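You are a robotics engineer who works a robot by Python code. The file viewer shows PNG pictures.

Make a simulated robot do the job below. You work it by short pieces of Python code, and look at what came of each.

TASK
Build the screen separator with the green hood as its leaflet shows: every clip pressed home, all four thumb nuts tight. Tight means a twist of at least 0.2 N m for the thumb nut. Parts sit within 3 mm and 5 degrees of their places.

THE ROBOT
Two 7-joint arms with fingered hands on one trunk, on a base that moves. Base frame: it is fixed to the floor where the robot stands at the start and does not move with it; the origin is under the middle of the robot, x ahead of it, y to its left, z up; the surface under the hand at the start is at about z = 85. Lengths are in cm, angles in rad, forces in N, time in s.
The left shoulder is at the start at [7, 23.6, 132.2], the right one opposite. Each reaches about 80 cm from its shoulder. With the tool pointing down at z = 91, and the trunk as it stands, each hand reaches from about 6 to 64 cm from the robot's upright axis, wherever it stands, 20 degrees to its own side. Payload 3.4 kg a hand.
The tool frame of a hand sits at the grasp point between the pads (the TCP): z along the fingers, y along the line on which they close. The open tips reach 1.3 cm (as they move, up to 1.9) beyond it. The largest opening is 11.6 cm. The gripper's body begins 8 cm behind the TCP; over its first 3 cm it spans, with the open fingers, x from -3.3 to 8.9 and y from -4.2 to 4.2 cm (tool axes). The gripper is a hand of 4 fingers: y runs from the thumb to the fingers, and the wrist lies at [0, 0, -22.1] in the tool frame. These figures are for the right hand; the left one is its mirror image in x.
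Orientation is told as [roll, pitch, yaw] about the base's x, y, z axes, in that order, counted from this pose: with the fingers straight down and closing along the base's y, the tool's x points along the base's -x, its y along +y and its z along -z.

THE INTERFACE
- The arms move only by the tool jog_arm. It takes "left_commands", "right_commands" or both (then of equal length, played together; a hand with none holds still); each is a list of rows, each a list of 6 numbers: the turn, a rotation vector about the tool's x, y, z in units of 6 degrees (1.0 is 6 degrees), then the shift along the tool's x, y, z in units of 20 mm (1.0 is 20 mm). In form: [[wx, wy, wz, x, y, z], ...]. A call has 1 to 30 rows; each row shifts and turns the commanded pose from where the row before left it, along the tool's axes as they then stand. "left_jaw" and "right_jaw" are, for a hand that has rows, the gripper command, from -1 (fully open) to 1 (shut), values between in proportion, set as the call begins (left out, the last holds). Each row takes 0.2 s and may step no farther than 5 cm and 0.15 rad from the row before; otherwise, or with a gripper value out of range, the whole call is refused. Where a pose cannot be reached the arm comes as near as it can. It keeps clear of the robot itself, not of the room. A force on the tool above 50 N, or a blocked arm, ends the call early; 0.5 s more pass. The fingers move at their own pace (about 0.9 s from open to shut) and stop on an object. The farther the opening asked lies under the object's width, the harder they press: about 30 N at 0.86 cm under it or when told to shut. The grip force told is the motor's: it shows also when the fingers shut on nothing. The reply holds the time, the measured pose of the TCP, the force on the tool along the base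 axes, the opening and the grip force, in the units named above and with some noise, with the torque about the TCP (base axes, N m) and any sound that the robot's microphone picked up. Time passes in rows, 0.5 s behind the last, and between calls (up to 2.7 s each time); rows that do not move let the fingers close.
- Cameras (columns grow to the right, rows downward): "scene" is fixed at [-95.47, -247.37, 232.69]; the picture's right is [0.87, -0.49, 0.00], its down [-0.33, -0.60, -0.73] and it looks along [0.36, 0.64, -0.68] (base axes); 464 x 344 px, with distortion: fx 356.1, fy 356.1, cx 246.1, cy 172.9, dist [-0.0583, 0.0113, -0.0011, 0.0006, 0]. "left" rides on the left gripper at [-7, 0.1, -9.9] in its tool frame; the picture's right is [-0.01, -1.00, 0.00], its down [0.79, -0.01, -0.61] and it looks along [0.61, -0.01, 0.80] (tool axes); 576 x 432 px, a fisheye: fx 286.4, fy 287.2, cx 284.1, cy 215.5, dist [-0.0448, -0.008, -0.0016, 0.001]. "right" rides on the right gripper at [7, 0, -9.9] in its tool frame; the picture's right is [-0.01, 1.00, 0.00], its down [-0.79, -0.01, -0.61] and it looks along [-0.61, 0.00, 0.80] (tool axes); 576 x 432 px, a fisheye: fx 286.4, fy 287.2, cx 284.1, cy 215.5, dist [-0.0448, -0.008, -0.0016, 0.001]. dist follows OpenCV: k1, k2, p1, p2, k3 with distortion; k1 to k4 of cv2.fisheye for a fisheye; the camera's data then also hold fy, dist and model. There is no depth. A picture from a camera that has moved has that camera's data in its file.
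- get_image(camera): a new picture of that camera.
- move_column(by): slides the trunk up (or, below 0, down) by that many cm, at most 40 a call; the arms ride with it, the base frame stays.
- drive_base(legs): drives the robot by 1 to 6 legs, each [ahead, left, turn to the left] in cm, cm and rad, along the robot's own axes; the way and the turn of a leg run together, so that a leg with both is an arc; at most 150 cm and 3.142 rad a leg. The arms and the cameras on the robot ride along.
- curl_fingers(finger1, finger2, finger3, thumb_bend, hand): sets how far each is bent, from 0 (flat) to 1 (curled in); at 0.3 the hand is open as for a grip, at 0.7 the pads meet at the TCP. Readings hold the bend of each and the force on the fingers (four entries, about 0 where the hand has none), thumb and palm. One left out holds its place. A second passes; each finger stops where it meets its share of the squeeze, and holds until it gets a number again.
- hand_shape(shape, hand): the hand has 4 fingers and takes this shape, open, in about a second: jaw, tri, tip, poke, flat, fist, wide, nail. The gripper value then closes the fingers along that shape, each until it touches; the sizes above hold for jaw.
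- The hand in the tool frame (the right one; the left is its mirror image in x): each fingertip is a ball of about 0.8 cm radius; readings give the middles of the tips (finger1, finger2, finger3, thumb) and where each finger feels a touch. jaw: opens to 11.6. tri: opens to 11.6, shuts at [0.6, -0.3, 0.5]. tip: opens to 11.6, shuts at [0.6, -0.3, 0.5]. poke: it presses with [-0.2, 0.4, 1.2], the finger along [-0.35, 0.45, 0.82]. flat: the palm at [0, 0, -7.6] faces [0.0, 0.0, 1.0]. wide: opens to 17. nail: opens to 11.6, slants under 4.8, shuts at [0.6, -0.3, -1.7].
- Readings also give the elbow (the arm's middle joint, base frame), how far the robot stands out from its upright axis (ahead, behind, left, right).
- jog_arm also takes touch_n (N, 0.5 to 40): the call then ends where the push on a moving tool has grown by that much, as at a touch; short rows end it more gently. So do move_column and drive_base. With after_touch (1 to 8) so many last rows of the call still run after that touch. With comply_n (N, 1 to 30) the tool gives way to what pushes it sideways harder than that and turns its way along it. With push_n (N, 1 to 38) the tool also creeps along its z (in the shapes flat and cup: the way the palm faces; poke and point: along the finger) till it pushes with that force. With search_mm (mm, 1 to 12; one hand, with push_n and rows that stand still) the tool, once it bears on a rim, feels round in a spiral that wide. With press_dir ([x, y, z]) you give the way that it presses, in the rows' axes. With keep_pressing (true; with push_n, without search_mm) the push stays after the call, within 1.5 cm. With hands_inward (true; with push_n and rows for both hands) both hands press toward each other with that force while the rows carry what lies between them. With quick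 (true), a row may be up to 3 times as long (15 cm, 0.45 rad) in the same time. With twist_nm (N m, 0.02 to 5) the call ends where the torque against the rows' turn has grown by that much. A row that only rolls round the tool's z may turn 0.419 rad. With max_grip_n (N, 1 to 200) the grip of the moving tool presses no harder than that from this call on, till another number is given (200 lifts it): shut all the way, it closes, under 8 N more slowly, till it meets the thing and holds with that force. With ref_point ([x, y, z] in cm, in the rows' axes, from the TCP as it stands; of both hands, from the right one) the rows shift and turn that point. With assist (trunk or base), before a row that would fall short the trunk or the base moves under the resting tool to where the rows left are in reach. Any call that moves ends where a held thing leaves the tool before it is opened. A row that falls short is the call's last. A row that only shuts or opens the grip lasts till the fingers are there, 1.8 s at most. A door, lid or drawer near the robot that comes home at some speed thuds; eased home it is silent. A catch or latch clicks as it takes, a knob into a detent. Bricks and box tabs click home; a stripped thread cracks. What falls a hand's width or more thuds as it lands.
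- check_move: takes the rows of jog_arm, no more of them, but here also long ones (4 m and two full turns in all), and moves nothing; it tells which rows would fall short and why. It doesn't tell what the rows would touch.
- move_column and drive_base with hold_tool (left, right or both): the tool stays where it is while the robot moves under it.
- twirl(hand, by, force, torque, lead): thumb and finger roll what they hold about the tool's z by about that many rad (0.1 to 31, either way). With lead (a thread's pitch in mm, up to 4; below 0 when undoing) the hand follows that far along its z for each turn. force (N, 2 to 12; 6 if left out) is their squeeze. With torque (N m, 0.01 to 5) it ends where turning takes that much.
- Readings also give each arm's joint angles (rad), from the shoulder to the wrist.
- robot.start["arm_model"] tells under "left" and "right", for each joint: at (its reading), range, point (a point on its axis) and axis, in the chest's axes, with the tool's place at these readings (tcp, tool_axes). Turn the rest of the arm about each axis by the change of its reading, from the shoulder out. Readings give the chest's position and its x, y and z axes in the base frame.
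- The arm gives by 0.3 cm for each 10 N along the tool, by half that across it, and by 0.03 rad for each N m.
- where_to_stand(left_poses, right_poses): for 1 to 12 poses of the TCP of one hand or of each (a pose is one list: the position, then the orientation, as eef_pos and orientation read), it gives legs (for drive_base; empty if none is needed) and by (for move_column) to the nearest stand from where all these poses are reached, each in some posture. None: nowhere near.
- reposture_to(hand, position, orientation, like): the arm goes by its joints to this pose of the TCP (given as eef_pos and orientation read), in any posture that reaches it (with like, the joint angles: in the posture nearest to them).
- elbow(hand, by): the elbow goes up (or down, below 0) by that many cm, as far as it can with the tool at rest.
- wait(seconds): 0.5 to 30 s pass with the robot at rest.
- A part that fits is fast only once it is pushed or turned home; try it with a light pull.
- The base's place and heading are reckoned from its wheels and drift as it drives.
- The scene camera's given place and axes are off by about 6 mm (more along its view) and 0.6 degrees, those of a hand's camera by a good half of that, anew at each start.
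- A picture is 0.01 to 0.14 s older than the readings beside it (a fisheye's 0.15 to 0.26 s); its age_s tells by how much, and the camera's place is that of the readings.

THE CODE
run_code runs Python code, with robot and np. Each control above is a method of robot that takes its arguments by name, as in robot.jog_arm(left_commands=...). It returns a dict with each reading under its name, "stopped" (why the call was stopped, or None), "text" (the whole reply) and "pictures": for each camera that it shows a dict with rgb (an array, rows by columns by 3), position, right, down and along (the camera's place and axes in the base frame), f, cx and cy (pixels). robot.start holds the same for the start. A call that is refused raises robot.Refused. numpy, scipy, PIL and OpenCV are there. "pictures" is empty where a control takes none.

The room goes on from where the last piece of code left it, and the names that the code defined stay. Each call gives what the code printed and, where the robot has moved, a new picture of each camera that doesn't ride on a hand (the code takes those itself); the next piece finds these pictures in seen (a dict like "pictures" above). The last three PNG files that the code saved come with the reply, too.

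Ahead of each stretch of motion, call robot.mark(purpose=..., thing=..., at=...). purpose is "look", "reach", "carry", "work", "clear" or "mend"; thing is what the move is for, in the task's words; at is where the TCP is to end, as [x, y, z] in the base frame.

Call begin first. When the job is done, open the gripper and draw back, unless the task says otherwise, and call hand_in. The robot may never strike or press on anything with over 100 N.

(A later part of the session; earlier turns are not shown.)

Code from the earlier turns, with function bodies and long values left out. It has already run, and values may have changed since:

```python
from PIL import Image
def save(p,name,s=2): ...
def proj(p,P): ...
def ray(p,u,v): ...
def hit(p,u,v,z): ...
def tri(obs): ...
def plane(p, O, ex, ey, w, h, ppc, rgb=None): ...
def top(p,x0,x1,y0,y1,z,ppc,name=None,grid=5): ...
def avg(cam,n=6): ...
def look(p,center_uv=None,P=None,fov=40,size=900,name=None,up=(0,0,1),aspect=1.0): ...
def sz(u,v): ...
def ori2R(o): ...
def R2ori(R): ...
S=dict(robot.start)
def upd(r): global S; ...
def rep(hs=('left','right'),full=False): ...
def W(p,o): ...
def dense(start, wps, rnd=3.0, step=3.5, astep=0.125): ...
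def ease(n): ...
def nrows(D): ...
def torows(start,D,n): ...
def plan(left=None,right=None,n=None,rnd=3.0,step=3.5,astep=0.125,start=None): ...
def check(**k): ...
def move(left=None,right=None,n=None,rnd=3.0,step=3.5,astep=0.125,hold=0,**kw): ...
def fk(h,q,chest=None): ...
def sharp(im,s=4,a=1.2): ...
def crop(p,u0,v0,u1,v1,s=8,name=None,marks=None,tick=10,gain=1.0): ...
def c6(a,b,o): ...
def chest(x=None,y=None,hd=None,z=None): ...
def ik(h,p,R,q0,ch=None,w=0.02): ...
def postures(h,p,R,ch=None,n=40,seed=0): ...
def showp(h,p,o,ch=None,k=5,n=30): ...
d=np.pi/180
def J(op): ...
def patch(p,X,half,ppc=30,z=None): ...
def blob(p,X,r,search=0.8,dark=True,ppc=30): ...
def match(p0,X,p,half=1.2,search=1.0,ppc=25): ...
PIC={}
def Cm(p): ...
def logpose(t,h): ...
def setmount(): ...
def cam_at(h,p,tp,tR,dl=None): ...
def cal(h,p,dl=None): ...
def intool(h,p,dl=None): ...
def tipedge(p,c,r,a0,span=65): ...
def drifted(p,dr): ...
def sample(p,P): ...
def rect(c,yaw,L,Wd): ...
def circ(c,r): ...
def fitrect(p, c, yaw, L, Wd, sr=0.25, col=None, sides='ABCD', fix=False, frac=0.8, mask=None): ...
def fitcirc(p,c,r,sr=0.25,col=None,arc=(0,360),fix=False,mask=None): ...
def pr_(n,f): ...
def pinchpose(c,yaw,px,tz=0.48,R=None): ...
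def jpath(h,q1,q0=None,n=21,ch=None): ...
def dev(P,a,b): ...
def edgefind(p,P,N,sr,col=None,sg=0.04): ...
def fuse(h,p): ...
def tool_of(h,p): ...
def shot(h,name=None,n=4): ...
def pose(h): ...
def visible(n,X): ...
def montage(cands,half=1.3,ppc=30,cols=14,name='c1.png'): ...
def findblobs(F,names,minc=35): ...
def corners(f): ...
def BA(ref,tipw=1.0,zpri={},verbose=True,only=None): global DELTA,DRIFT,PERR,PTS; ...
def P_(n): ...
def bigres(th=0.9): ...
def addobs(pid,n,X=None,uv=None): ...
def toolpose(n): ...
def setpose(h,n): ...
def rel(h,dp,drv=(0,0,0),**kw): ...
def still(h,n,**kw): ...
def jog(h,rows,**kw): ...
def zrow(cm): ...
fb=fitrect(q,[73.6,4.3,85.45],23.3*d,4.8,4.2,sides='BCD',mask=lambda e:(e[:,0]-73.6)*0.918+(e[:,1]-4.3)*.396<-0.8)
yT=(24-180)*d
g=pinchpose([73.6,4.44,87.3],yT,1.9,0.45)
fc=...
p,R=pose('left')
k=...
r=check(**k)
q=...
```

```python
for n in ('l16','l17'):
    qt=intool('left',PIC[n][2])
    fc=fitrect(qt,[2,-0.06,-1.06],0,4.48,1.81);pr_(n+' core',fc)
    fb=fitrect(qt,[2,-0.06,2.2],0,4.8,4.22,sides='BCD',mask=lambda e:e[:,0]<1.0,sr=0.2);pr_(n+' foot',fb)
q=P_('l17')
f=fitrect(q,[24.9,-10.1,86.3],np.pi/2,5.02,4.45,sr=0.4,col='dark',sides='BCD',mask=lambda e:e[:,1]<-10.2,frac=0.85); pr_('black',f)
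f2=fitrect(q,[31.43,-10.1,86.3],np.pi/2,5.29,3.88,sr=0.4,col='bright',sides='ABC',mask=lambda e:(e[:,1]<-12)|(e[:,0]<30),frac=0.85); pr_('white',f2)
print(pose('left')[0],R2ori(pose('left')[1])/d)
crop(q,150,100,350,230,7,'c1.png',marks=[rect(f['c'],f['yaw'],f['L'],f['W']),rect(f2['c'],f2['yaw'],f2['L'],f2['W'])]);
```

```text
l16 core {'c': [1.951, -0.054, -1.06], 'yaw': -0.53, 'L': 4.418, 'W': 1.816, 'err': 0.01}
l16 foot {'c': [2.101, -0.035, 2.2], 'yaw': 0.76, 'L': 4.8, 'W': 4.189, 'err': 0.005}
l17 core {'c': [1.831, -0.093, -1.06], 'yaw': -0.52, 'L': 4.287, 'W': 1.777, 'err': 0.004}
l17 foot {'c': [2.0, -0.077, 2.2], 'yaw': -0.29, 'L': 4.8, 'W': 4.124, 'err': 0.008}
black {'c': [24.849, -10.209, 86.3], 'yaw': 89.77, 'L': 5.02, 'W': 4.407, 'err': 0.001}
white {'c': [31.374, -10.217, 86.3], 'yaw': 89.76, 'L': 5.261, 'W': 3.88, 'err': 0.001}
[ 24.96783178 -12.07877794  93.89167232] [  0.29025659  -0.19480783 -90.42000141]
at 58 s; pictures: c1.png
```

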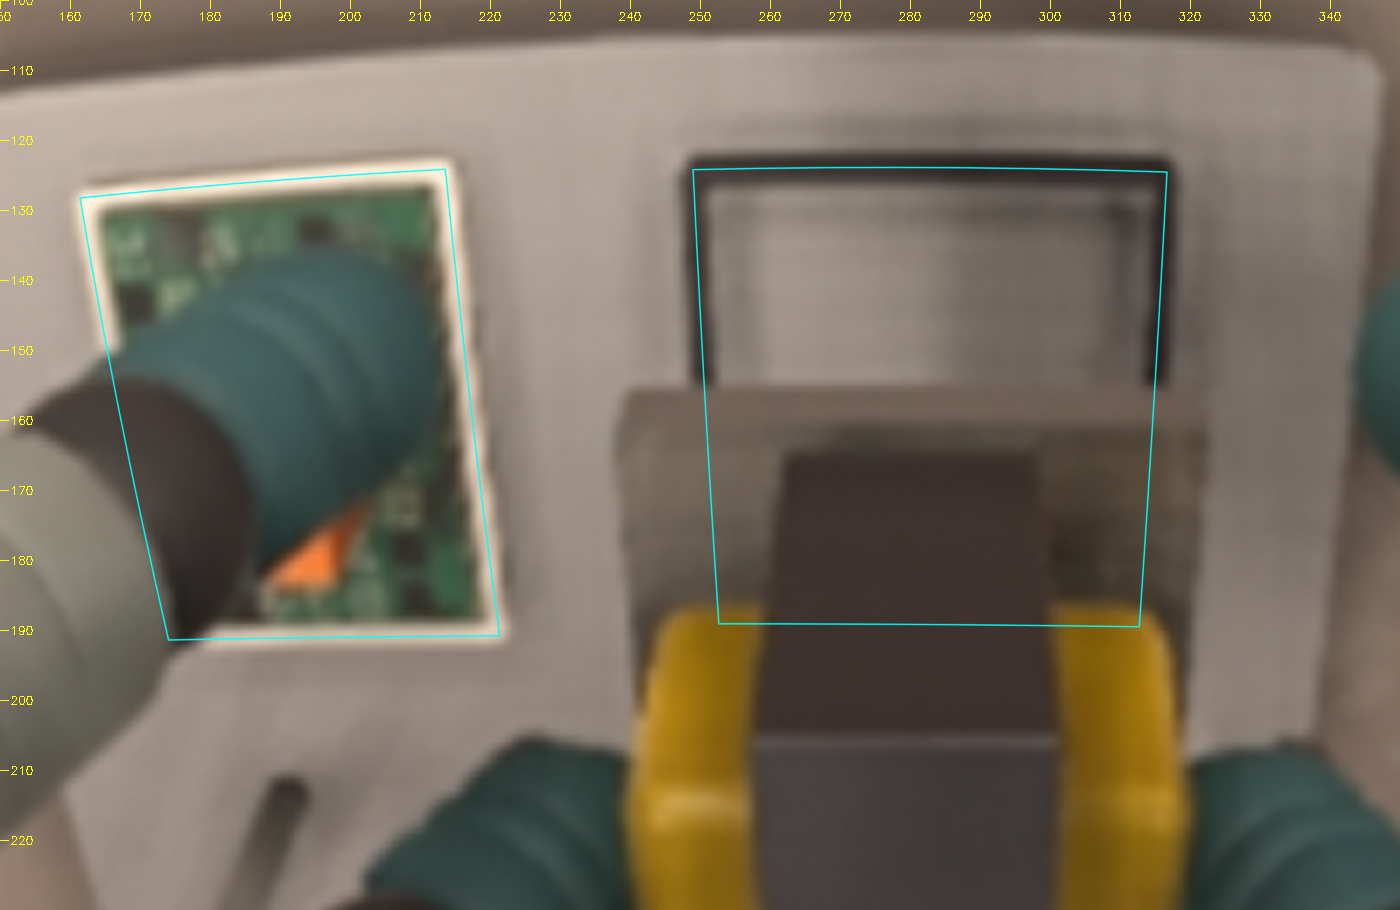

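```python
R=ori2R([0,0,-90.1*d]); T=(np.array([24.85,-10.2,89.65])-R@np.array([2.0,-0.08,0]),R)
move(left=[T],step=1.6); rep(('left',))
q=shot('left','l18',5); tp,tR=pose('left'); print(tp-T[0],R2ori(tR)/d)
f2=fitrect(q,[31.4,-10.15,86.3],np.pi/2,5.27,3.88,sr=0.4,col='bright',sides='ABC',mask=lambda e:(e[:,1]<-12.5)|(e[:,0]<30)&(e[:,1]>-10.5),frac=0.85,fix=True); pr_('white',f2)
c=f2['c']+[-6.525,0.01,0]; print('black in tool',tR.T@(c-tp))
crop(q,110,120,370,260,5.5,'c1.png',marks=[rect(c,89.77*d,5.02,4.41),rect(f2['c'],f2['yaw'],f2['L'],f2['W'])],gain=1.4);
```

```text
t 59.1 stopped: None base [4.6, -6.6, -0.431] chest z 133.64 out [49.3, 26.3, 40.3, 51.1]
left [24.85, -12.13, 89.61] [-0.003, 0.003, -1.57] F [-0.2, -0.6, -2.8] M [-0.03, 0.01, -0.03] open 5.48 grip 6.9 
   q [0.414, 0.508, -1.464, 2.173, 0.468, -1.695, 1.965] elb [35.04, 16.59, 110.5] ff [0.1, 7.1, 7.1, 0.0, 0.0, 0.0]
  > left_touch: [-, [1.85, 1.61, 0.53], [1.87, -1.94, 0.42], -]
  > left joints allow a turn about the tool's z of: [6.109, -2.094]
  > stops so far: 1
[-0.09362299 -0.00589851 -0.09191263] [ -0.19919257   0.10968142 -89.9152718 ]
white {'c': [31.335, -10.288, 86.3], 'yaw': 90.07, 'L': 5.27, 'W': 3.88, 'err': 0.005}
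black in tool [ 1.92170734 -0.00821101  3.26182033]
at 59 s; pictures: scene, c1.png
```

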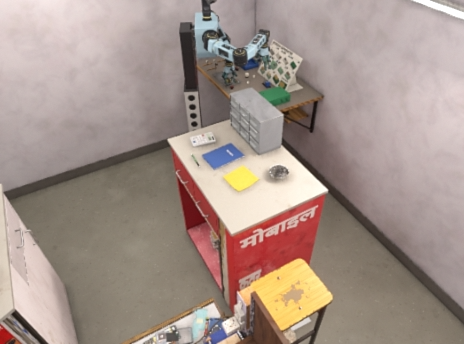

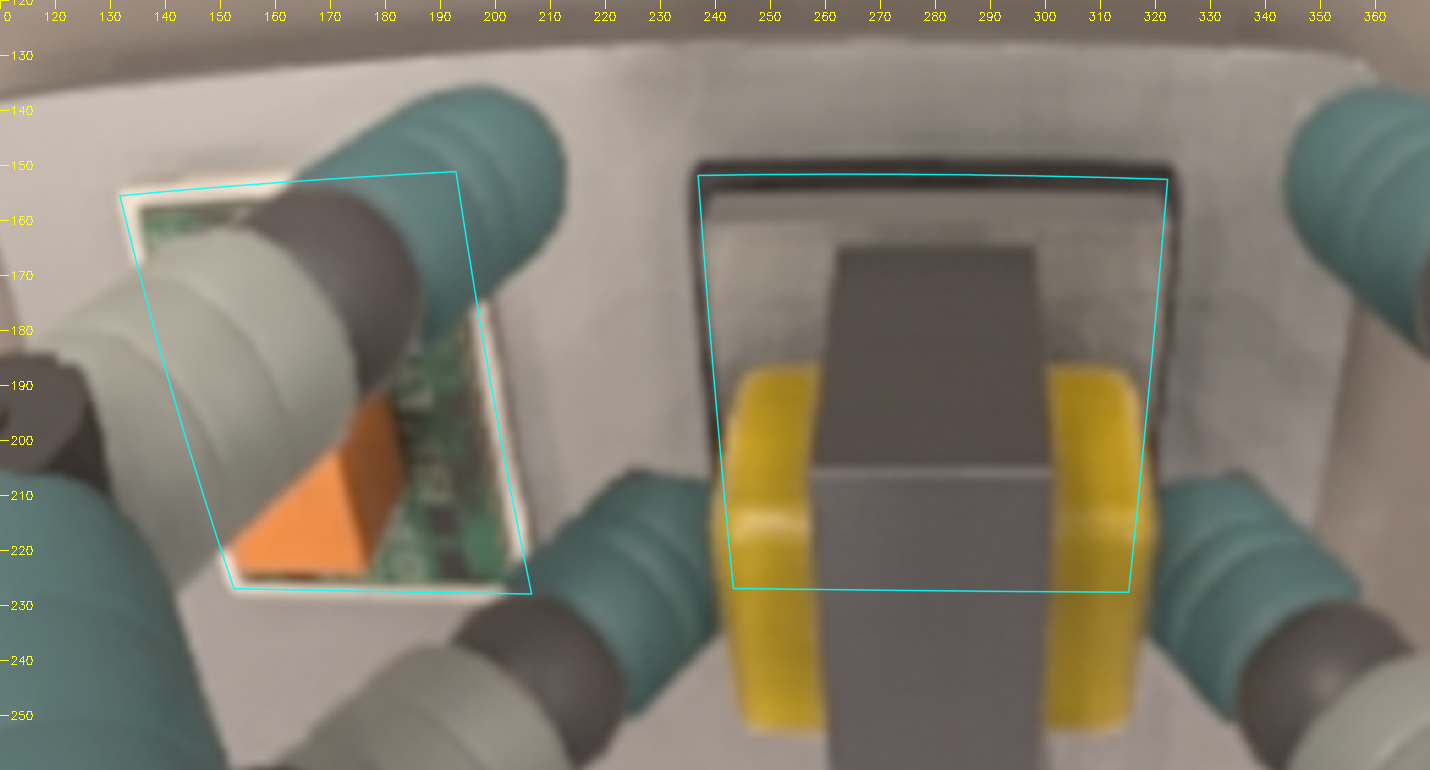

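```python
robot.mark(purpose='work',thing='press the transformer home',at=[24.85,-12.1,88.8])
still('left',8,push_n=13); rep(('left',))
q=shot('left','l19',3); print(pose('left')[0])
crop(q,200,120,360,290,5.5,'c1.png',gain=1.4);
```

```text
t 61.0 stopped: None base [4.6, -6.6, -0.431] chest z 133.64 out [49.3, 26.3, 40.2, 51.1]
left [24.87, -12.14, 88.82] [-0.004, 0.005, -1.57] F [0.9, 0.2, 8.2] M [0.16, 0.04, -0.02] open 5.48 grip 9.6 
   q [0.408, 0.506, -1.468, 2.149, 0.463, -1.677, 1.957] elb [34.96, 16.61, 110.43] ff [0.0, 9.4, 9.0, 0.1, 0.0, 0.1]
  > left_touch: [-, [1.92, 1.68, 0.54], [1.84, -1.93, 0.46], -]
  > left joints allow a turn about the tool's z of: [5.934, -2.094]
  > stops so far: 1
[ 24.84198677 -12.14548974  88.8347846 ]
at 61 s; pictures: scene, c1.png
```

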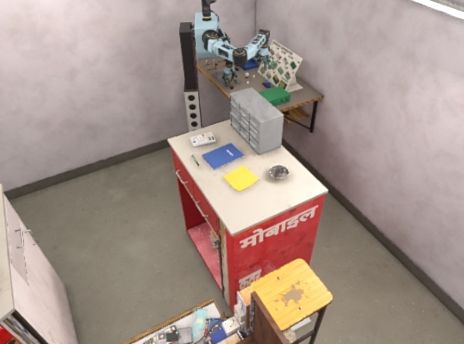

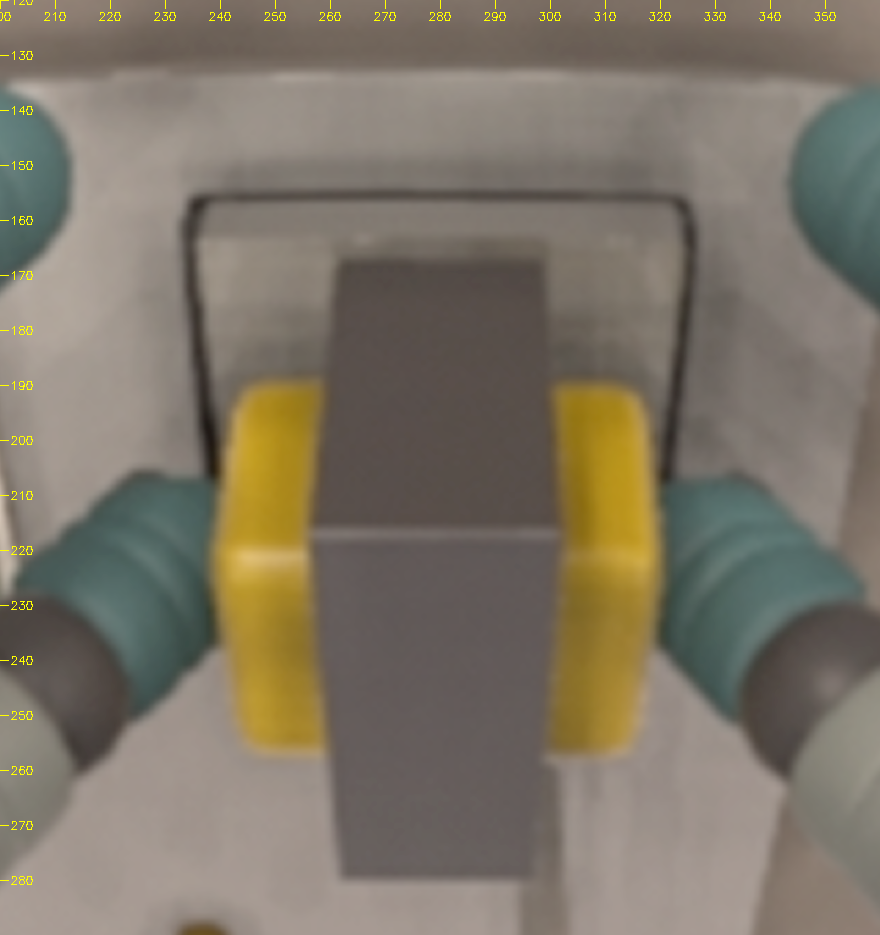

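```python
robot.mark(purpose='mend',thing='transformer, edge on the rim',at=[24.85,-12.0,88.8])
jog('left',[zrow(-0.25)]+[[0,0,0,0.025,0,0]]*3+[zrow(0)]*2,push_n=4); rep(('left',))
q=shot('left','l20',3); print(pose('left')[0])
crop(q,200,120,360,290,5.5,'c1.png',gain=1.4);
```

```text
t 62.6 stopped: None base [4.6, -6.6, -0.431] chest z 133.64 out [49.3, 26.3, 40.3, 51.2]
left [24.86, -12.11, 89.0] [-0.004, 0.003, -1.57] F [0.9, -2.5, 2.3] M [0.07, 0.0, -0.03] open 5.48 grip 8.1 
   q [0.405, 0.511, -1.468, 2.155, 0.457, -1.676, 1.957] elb [34.99, 16.79, 110.63] ff [0.1, 8.5, 7.6, 0.0, 0.1, 0.1]
  > left_touch: [-, [1.91, 1.68, 0.54], [1.92, -1.86, 0.48], -]
  > left joints allow a turn about the tool's z of: [5.934, -2.094]
  > stops so far: 1
[ 24.87221837 -12.17010453  88.86058975]
at 63 s; pictures: scene, c1.png
```

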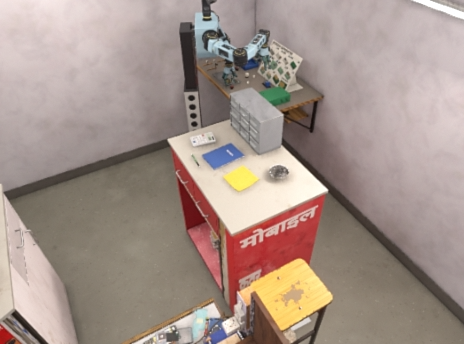

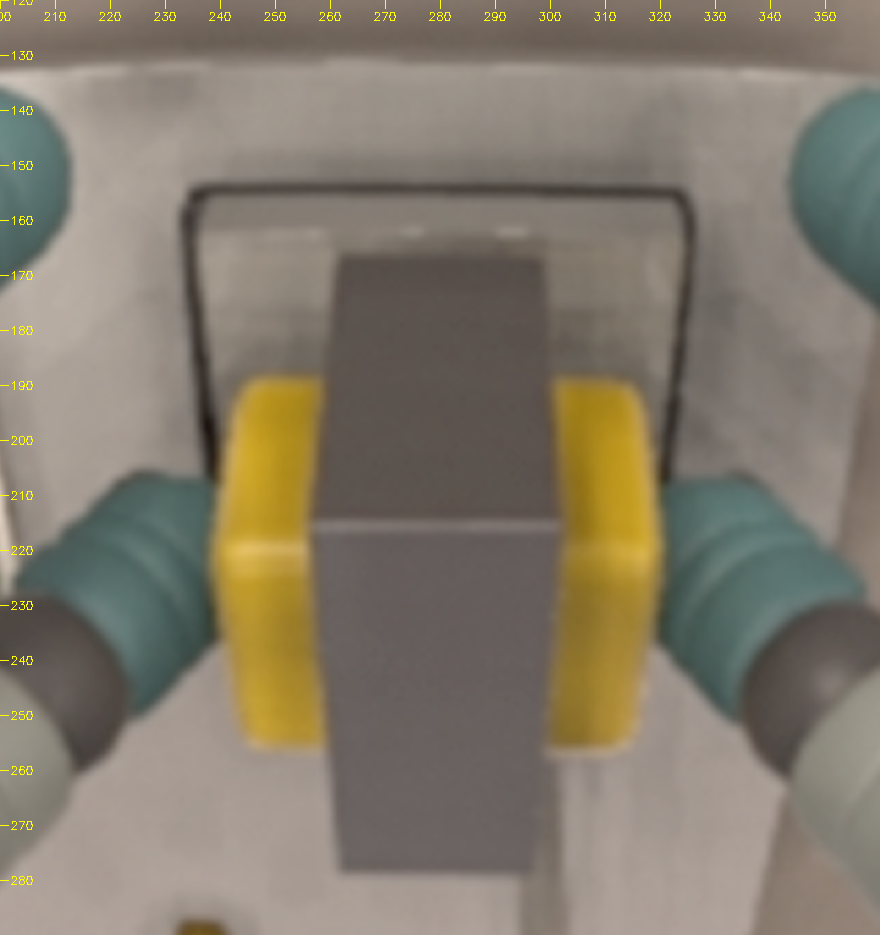

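```python
jog('left',[[0,0,0,0.03,0,-0.09],[0,0,0,0.05,0,-0.02],[0,0,0,0.04,0,0]]+[zrow(0)]*2); rep(('left',))
q=shot('left','l21',3); print(pose('left')[0])
crop(q,200,120,360,290,5.5,'c1.png',gain=1.4);
```

```text
t 63.6 stopped: None base [4.6, -6.6, -0.431] chest z 133.63 out [49.3, 26.3, 40.6, 51.1]
left [24.96, -11.83, 88.99] [-0.003, 0.001, -1.571] F [0.3, 0.1, -2.4] M [-0.06, 0.01, -0.03] open 5.48 grip 7.0 
   q [0.403, 0.52, -1.466, 2.166, 0.457, -1.674, 1.957] elb [34.98, 16.97, 110.47] ff [0.0, 7.3, 7.3, 0.0, 0.1, 0.1]
  > left_touch: [-, [2.03, 1.73, 0.58], [1.9, -1.89, 0.56], -]
  > left joints allow a turn about the tool's z of: [5.934, -2.094]
  > stops so far: 1
[ 24.90573389 -11.80952174  88.92764969]
at 64 s; pictures: scene, c1.png
```

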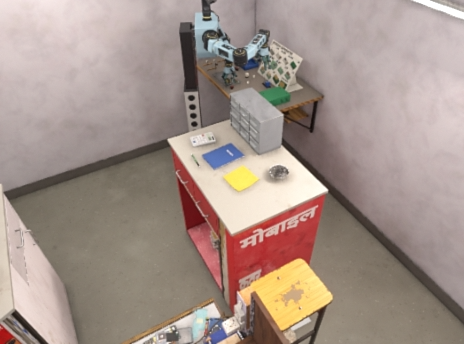

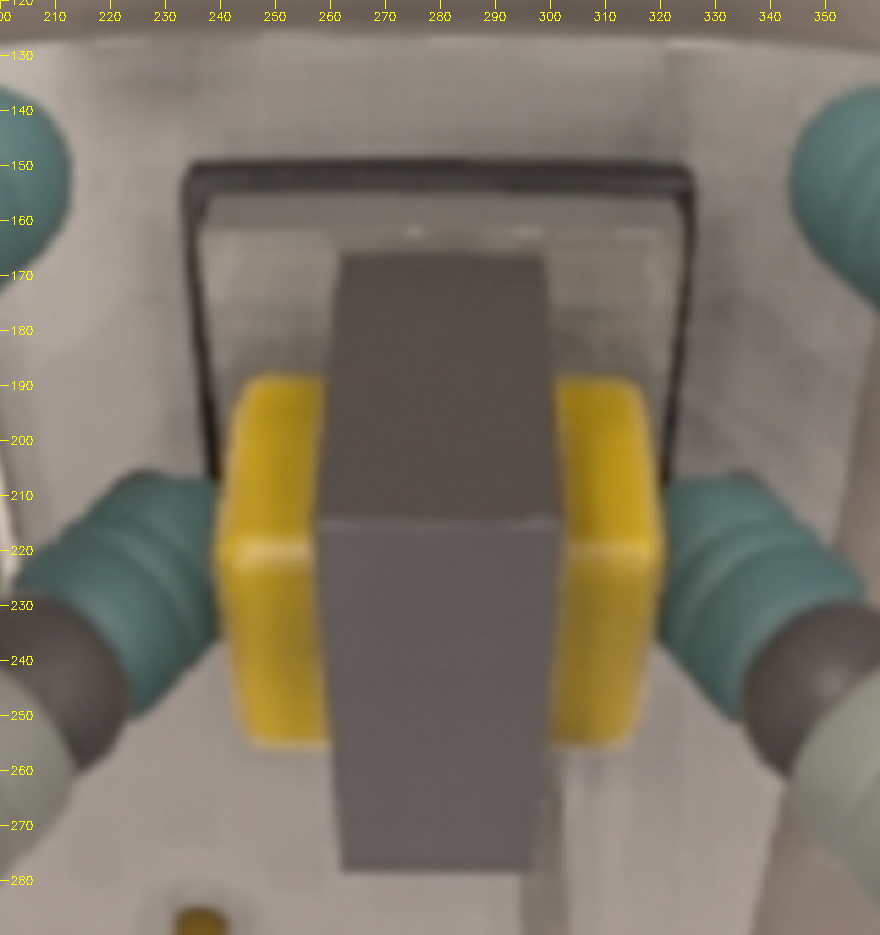

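```python
robot.mark(purpose='work',thing='press the transformer home',at=[24.9,-12.0,88.5])
jog('left',[zrow(0)]*2+[[0,0,0,-0.035,0,0]]*2+[zrow(0)]*4,push_n=14); rep(('left',))
q=shot('left','l22',3); print(pose('left')[0])
crop(q,200,120,360,290,5.5,'c1.png',gain=1.4);
```

```text
t 65.4 stopped: None base [4.6, -6.6, -0.431] chest z 133.71 out [49.3, 26.3, 40.4, 51.1]
left [24.99, -11.93, 88.24] [-0.003, 0.008, -1.57] F [0.5, 0.5, 8.6] M [0.16, -0.01, 0.0] open 5.48 grip 8.7 
   q [0.398, 0.511, -1.47, 2.135, 0.45, -1.66, 1.948] elb [35.02, 16.84, 110.57] ff [0.0, 9.5, 8.9, 0.0, 0.0, 0.0]
  > left_touch: [-, [1.89, 1.67, 0.55], [1.85, -1.94, 0.49], -]
  > left joints allow a turn about the tool's z of: [5.934, -2.094]
  > stops so far: 1
[ 24.96504372 -11.96124989  88.16413683]
at 65 s; pictures: scene, c1.png
```

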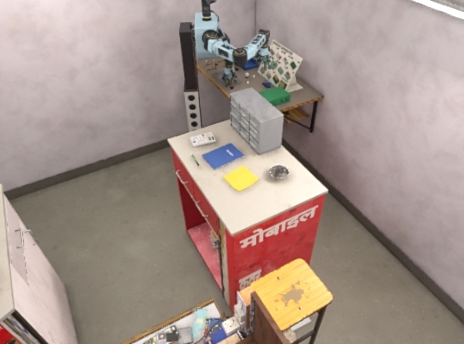

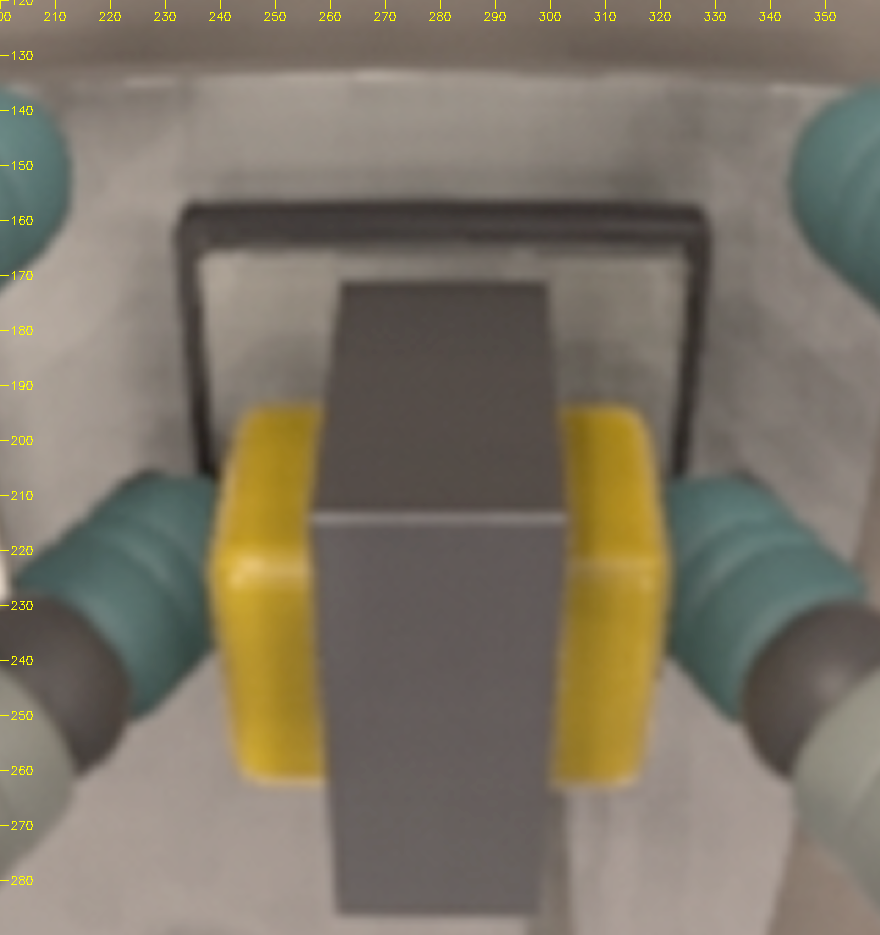

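```python
still('left',7,push_n=18); rep(('left',))
q=shot('left','l23',3); print(pose('left')[0])
crop(q,200,120,360,300,5.5,'c1.png',gain=1.4);
```

```text
t 67.1 stopped: None base [4.6, -6.6, -0.431] chest z 133.64 out [49.3, 26.3, 40.3, 51.1]
left [24.9, -11.95, 87.61] [-0.002, 0.005, -1.57] F [0.2, -0.6, 12.1] M [0.25, -0.01, -0.01] open 5.48 grip 11.3 
   q [0.393, 0.511, -1.473, 2.117, 0.442, -1.641, 1.943] elb [34.95, 16.74, 110.13] ff [0.1, 12.1, 11.3, 0.0, 0.0, 0.0]
  > left_touch: [-, [1.9, 1.8, 0.55], [1.95, -2.02, 0.66], -]
  > left joints allow a turn about the tool's z of: [5.934, -2.094]
  > stops so far: 1
[ 24.93193351 -12.01199636  87.56990669]
at 67 s; pictures: scene, c1.png
```

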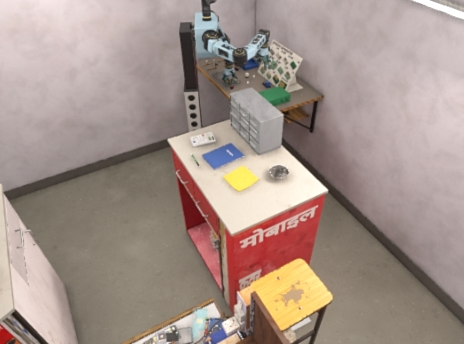

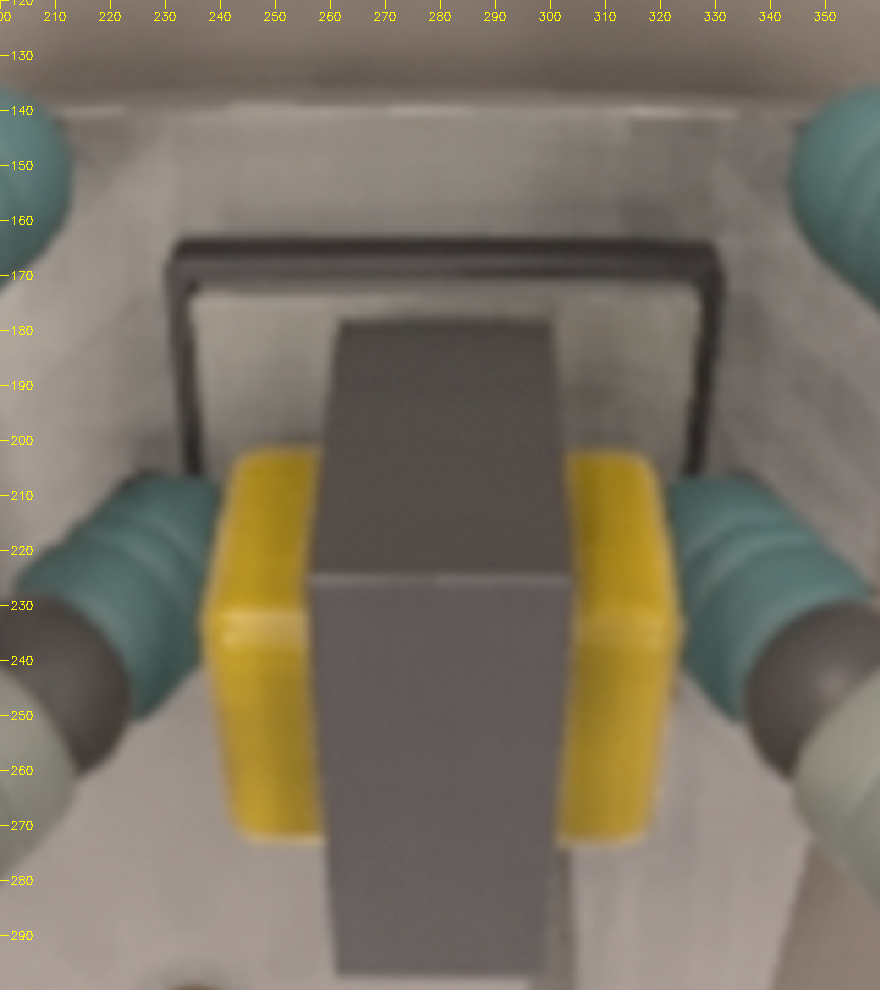

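```python
jog('left',[zrow(-0.5),zrow(-0.35)]+[zrow(0)]*3); rep(('left',))
q=shot('left','l24',3); print(pose('left')[0])
crop(q,200,120,360,300,5.5,'c1.png',gain=1.4);
```

```text
t 68.1 stopped: None base [4.6, -6.6, -0.431] chest z 133.56 out [49.3, 26.3, 40.5, 51.1]
left [24.94, -11.84, 87.95] [-0.003, 0.0, -1.569] F [-0.2, -1.1, -2.1] M [-0.06, -0.01, -0.05] open 5.48 grip 6.6 
   q [0.391, 0.518, -1.47, 2.133, 0.44, -1.646, 1.946] elb [34.85, 16.98, 110.49] ff [0.1, 7.4, 7.0, 0.0, 0.0, 0.1]
  > left_touch: [-, [1.88, 1.67, 0.49], [1.96, -1.93, 0.49], -]
  > left joints allow a turn about the tool's z of: [5.934, -2.094]
  > stops so far: 1
[ 24.87750345 -11.90262453  87.93531773]
at 68 s; pictures: scene, c1.png
```

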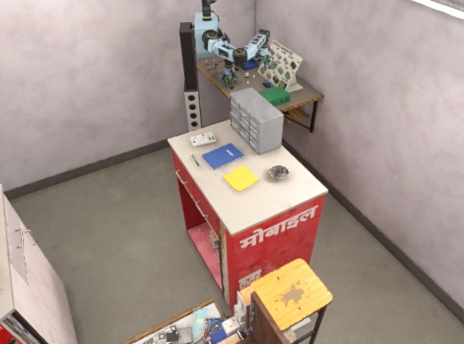

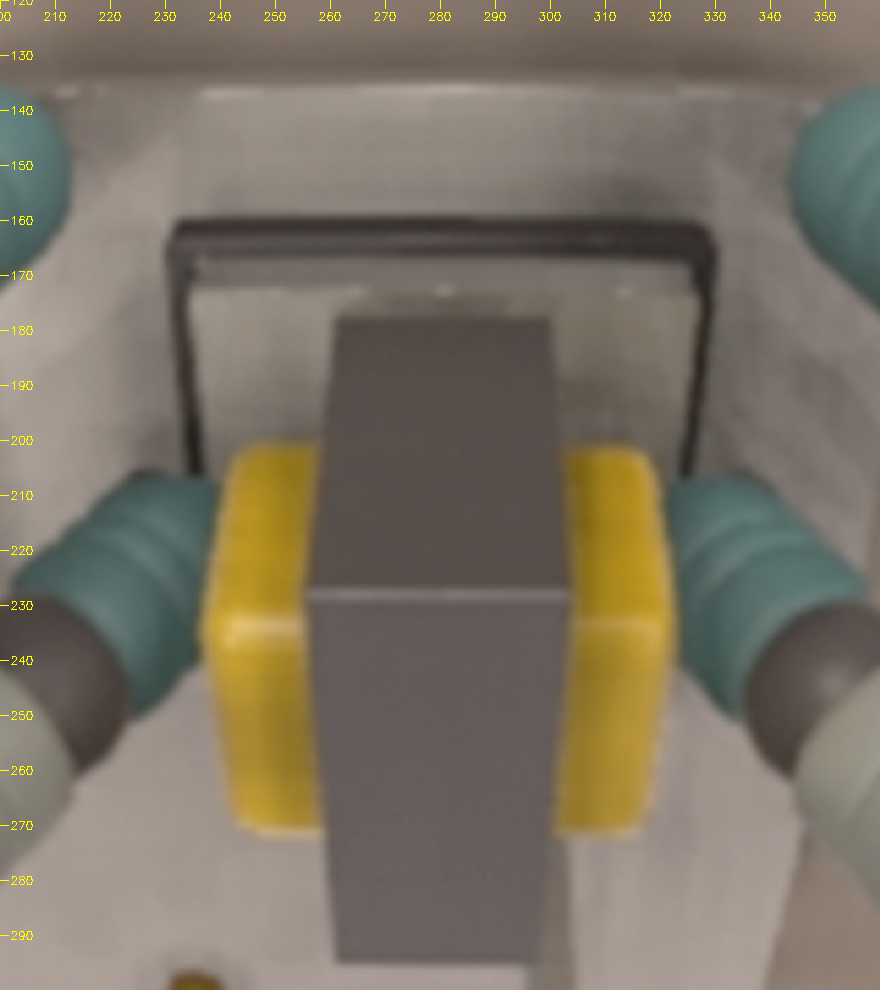

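```python
robot.mark(purpose='work',thing='press the transformer home',at=[24.9,-12.0,91.0])
jog('left',[[0,0,0,-0.04,0,0.25],zrow(0)]); print(S['left_force'],S['left_eef_pos'])
jog('left',[zrow(0),zrow(-1.6),zrow(-1.7),zrow(-0.7)],left_jaw=J(5.0)); rep(('left',))
q=shot('left','l25',3); tp,tR=pose('left')
fc=fitrect(q,[24.9,-10.1,89.75],np.pi/2,4.4,1.8,sr=0.3);pr_('core',fc); print(tR.T@(fc['c']-tp))
crop(q,200,110,360,270,5.5,'c1.png',gain=1.4,marks=[rect(fc['c'],fc['yaw'],fc['L'],fc['W'])]);
```

```text
[0.4, -0.5, 4.9] [25.01, -11.92, 87.7]
t 70.2 stopped: None base [4.6, -6.6, -0.431] chest z 133.57 out [49.3, 26.3, 40.4, 51.1]
left [24.99, -12.03, 91.49] [-0.004, 0.002, -1.569] F [0.0, -0.5, 0.3] M [0.0, 0.0, -0.03] open 5.0 grip 0.0 
   q [0.405, 0.508, -1.428, 2.229, 0.482, -1.759, 1.963] elb [35.31, 16.49, 110.31] ff [0.1, 0.1, 0.1, 0.0, 0.1, 0.0]
  > left joints allow a turn about the tool's z of: [6.109, -2.094]
  > stops so far: 1
core {'c': [24.832, -9.975, 89.75], 'yaw': 89.9, 'L': 4.523, 'W': 1.826, 'err': 0.002}
[ 2.09510834 -0.07048031  1.72303626]
at 70 s; pictures: scene, c1.png
```

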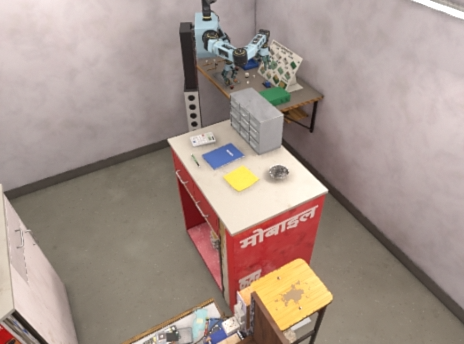

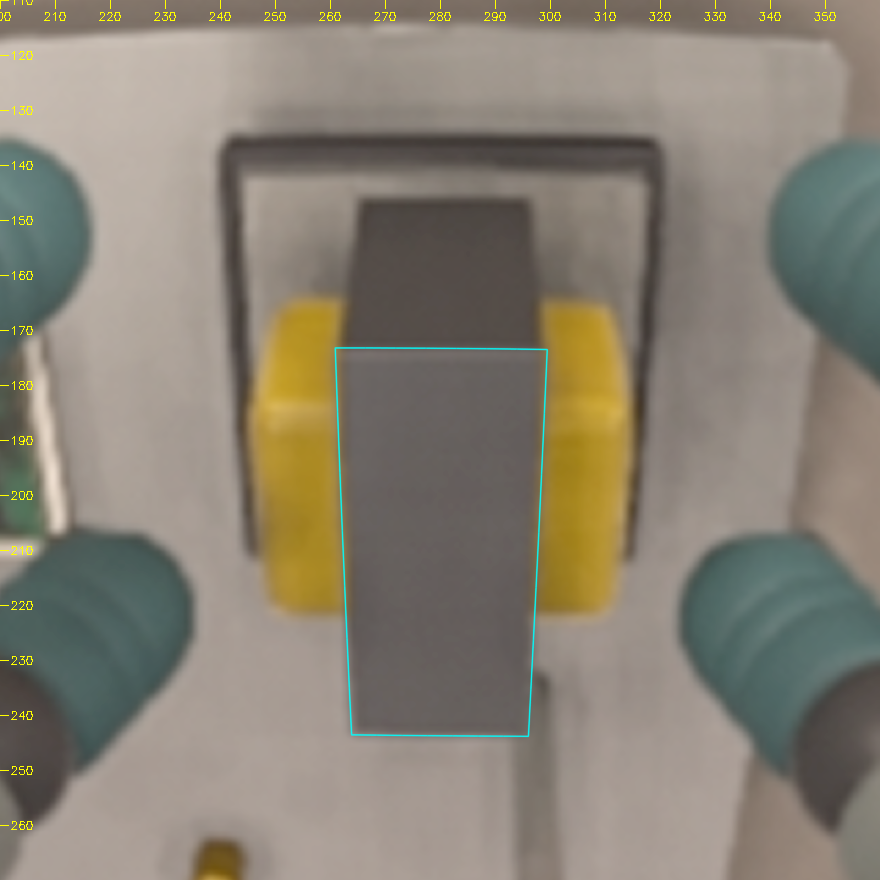

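```python
jog('left',[zrow(0)]*2,left_jaw=1.0); print(S['left_fingertips'],S['left_force'])
still('left',9,push_n=28); rep(('left',)); print(S['left_fingertips'])
q=shot('left','l26',3); save(q,'l.png'); print(pose('left')[0])
```

```text
[[-1.91, 0.55, 0.42], [1.87, 0.63, 0.31], [1.86, -0.3, 0.41], [-1.92, -0.3, 0.26]] [0.1, -0.1, 0.6]
t 74.8 stopped: None base [4.6, -6.6, -0.431] chest z 133.53 out [49.2, 26.3, 40.1, 51.1]
left [24.99, -12.03, 91.22] [0.001, 0.013, -1.57] F [1.1, 1.5, 27.2] M [0.42, -0.06, 0.0] open 0.0 grip 30.2 
   q [0.405, 0.499, -1.426, 2.213, 0.482, -1.763, 1.958] elb [34.88, 16.5, 110.53] ff [0.0, 0.1, 0.1, 0.0, 0.0, 0.0]
  > left joints allow a turn about the tool's z of: [6.109, -2.094]
  > stops so far: 1
[[-1.91, 0.55, 0.42], [1.87, 0.63, 0.31], [1.86, -0.3, 0.41], [-1.92, -0.3, 0.26]]
[ 24.88883878 -12.07464296  91.21801918]
at 75 s; pictures: scene, l.png
```

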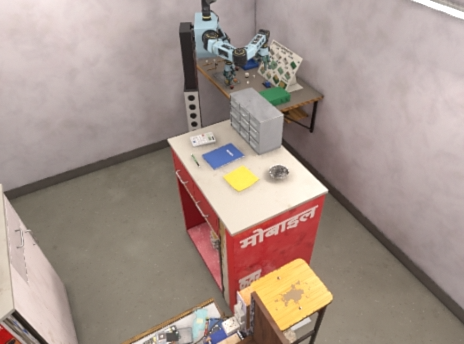

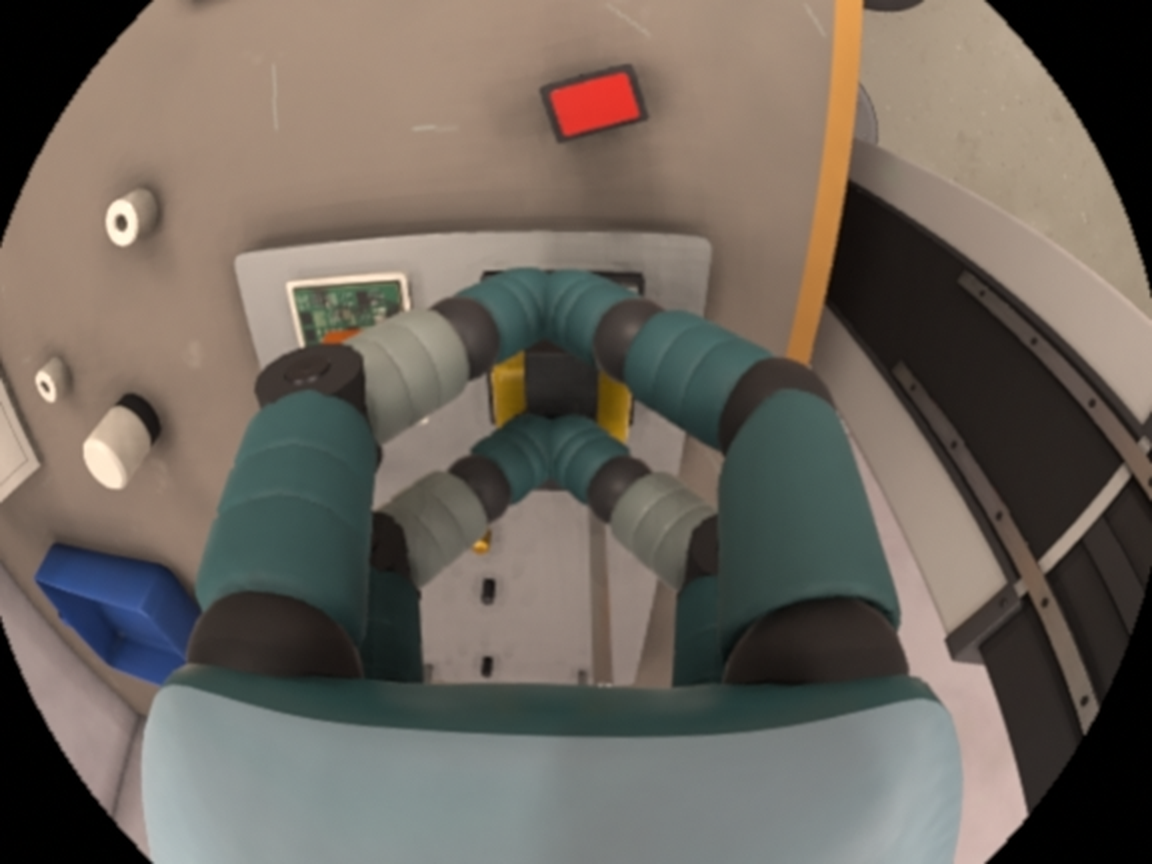

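```python
print(tri([(P_('l9'),299,20.5),(P_('r0'),372,143.5),(P_('r1'),422.5,123.5),(P_('l0'),502,174.5)]))
ims=[crop(P_('l26'),25,185,95,255,8),crop(P_('l9'),265,0,335,70,8),crop(P_('r4'),470,130,540,200,8)]
a=np.hstack(ims)
ims=[crop(P_('r1'),240,130,320,190,7),crop(P_('r3'),365,20,485,110,14/3),crop(P_('r4'),350,150,430,210,7)]
Image.fromarray(np.vstack([a,np.hstack(ims)])).save('c1.png')
```

```text
(array([44.46861598, -6.70673704, 88.34717812]), [array([-0.8, -0.3]), array([ 0.9, -0.5]), array([-0.4, -0.1]), array([ 0.3, -0. ])])
at 75 s; pictures: c1.png
```

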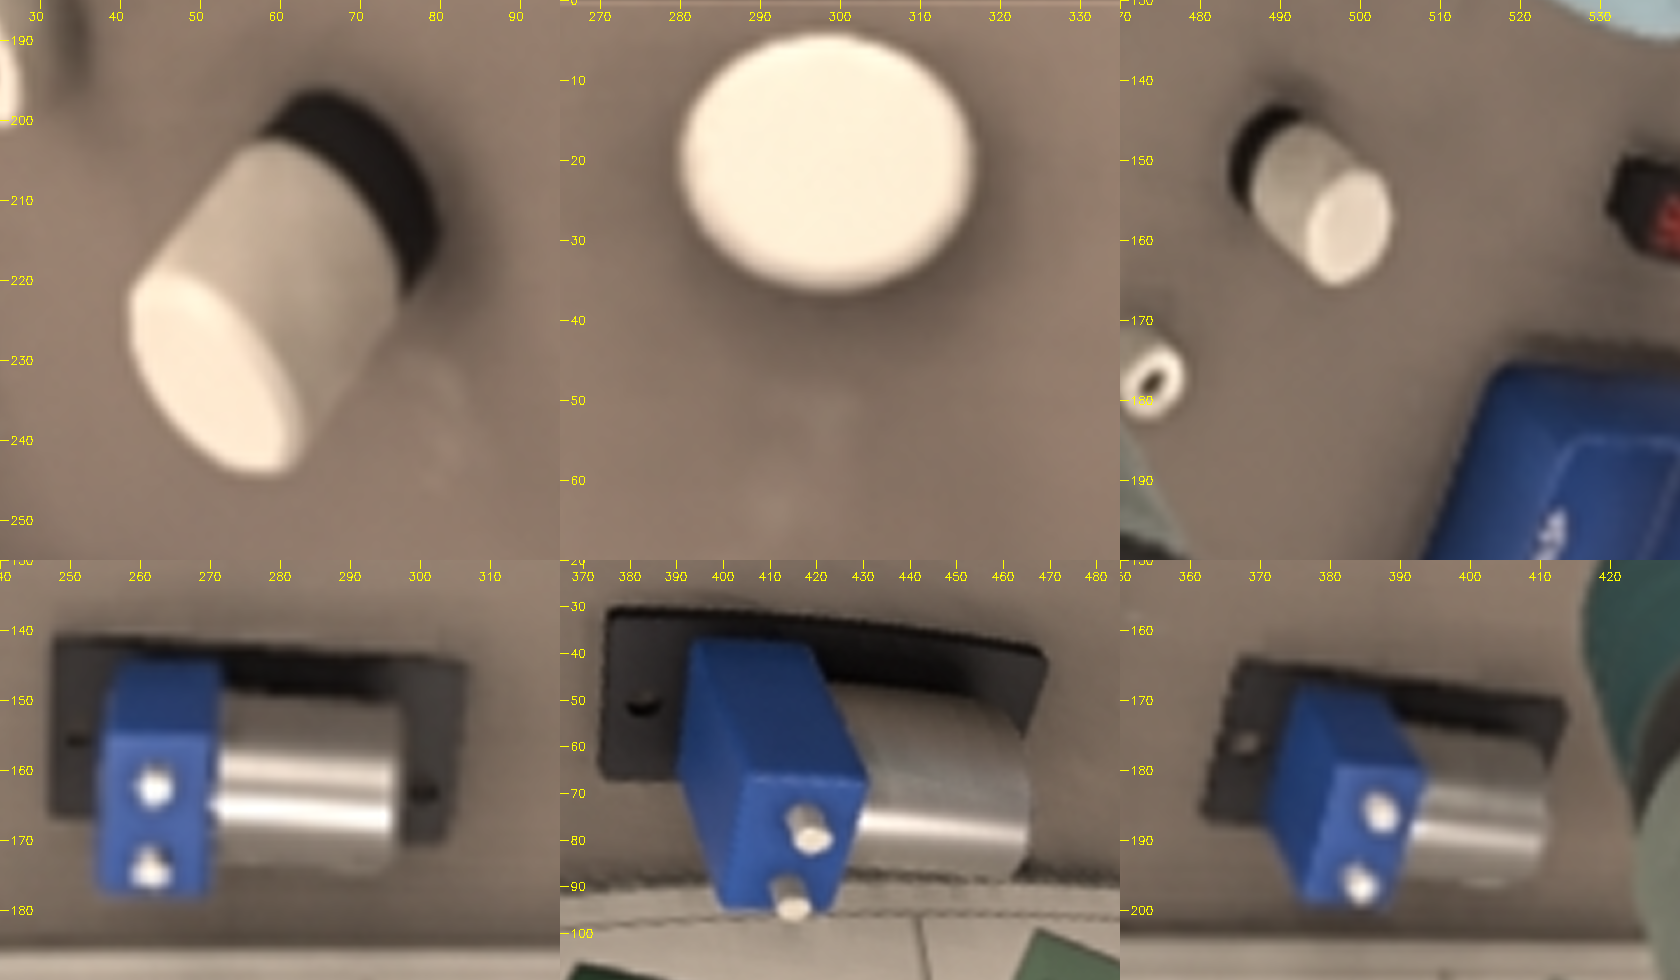

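```python
p,R=pose('left')
k=dict(left=[(p+[0,0,4.5],R),W([36,-11,98.5],[0,0,-90*d]),W([44.47,-4.8,97],[0,0,-90*d]),W([44.47,-4.8,93],[0,0,-90*d])],rnd=3)
r=check(**k)
if 'every row' in r['text']:
    robot.mark(purpose='reach',thing='filter',at=[44.5,-4.8,88])
    jog('left',[zrow(-1.3)])
    k['left'][0]=(p+[0,0,5],R)
    move(**k,left_jaw=J(4.5)); rep(('left',))
    q=shot('left','l27',5); save(q,'l.png')
    f=fitcirc(q,[44.47,-6.7,88.35],1.38,sr=0.4,arc=(-10,190)); pr_('top',f)
```

```text
11 rows: every row is in reach
left fingertips at the last pose, as now bent (base frame): [[45.1, -6.5, 91.7], [45.1, -2.7, 91.6], [44.2, -2.7, 91.7], [44.2, -6.5, 91.8]]
t 78.6 stopped: None base [4.6, -6.6, -0.431] chest z 133.61 out [49.3, 26.3, 51.1, 51.0]
left [44.44, -4.89, 93.14] [0.002, -0.003, -1.572] F [0.7, -0.2, 0.3] M [-0.01, 0.01, -0.02] open 4.44 grip 0.0 
   q [0.522, 0.927, -1.065, 2.119, 0.881, -1.529, 1.484] elb [39.22, 25.0, 118.61] ff [0.0, 0.0, 0.0, 0.0, 0.0, 0.0]
  > left joints allow a turn about the tool's z of: [4.712, -2.443]
  > stops so far: 1
top {'c': [44.51, -6.789, 88.35], 'r': 1.394, 'err': 0.01}
at 79 s; pictures: scene, l.png
```

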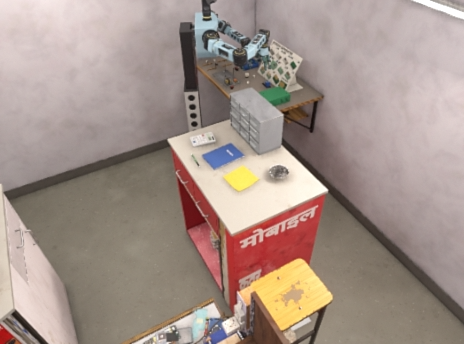

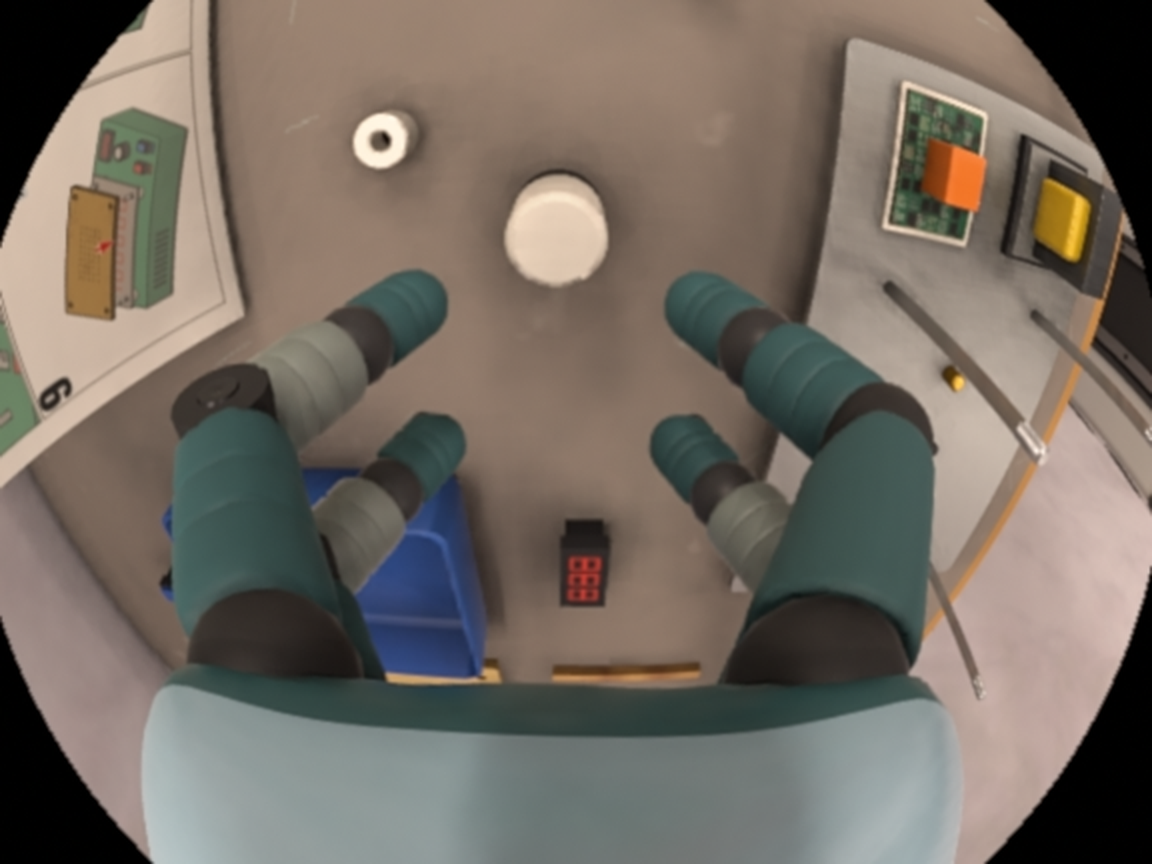

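```python
q=P_('l27')
f=fitcirc(q,[44.5,-6.75,88.35],1.38,sr=0.3,arc=(-20,200),col=[1,1,1]); pr_('top',f)
f2=fitcirc(q,[44.5,-6.75,85.1],1.38,sr=0.3,arc=(230,310),col=[-1,-1,-1],fix=True); pr_('base',f2)
a=crop(q,430,30,570,165,8,gain=1.3); b=crop(q,240,75,320,210,8,marks=[circ(f['c'],f['r']),circ(f2['c'],f2['r'])])
Image.fromarray(np.hstack([a,b])).save('c1.png')
```

```text
top {'c': [44.51, -6.793, 88.35], 'r': 1.394, 'err': 0.009}
base {'c': [44.513, -6.791, 85.1], 'r': 1.38, 'err': 0.001}
at 79 s; pictures: c1.png
```

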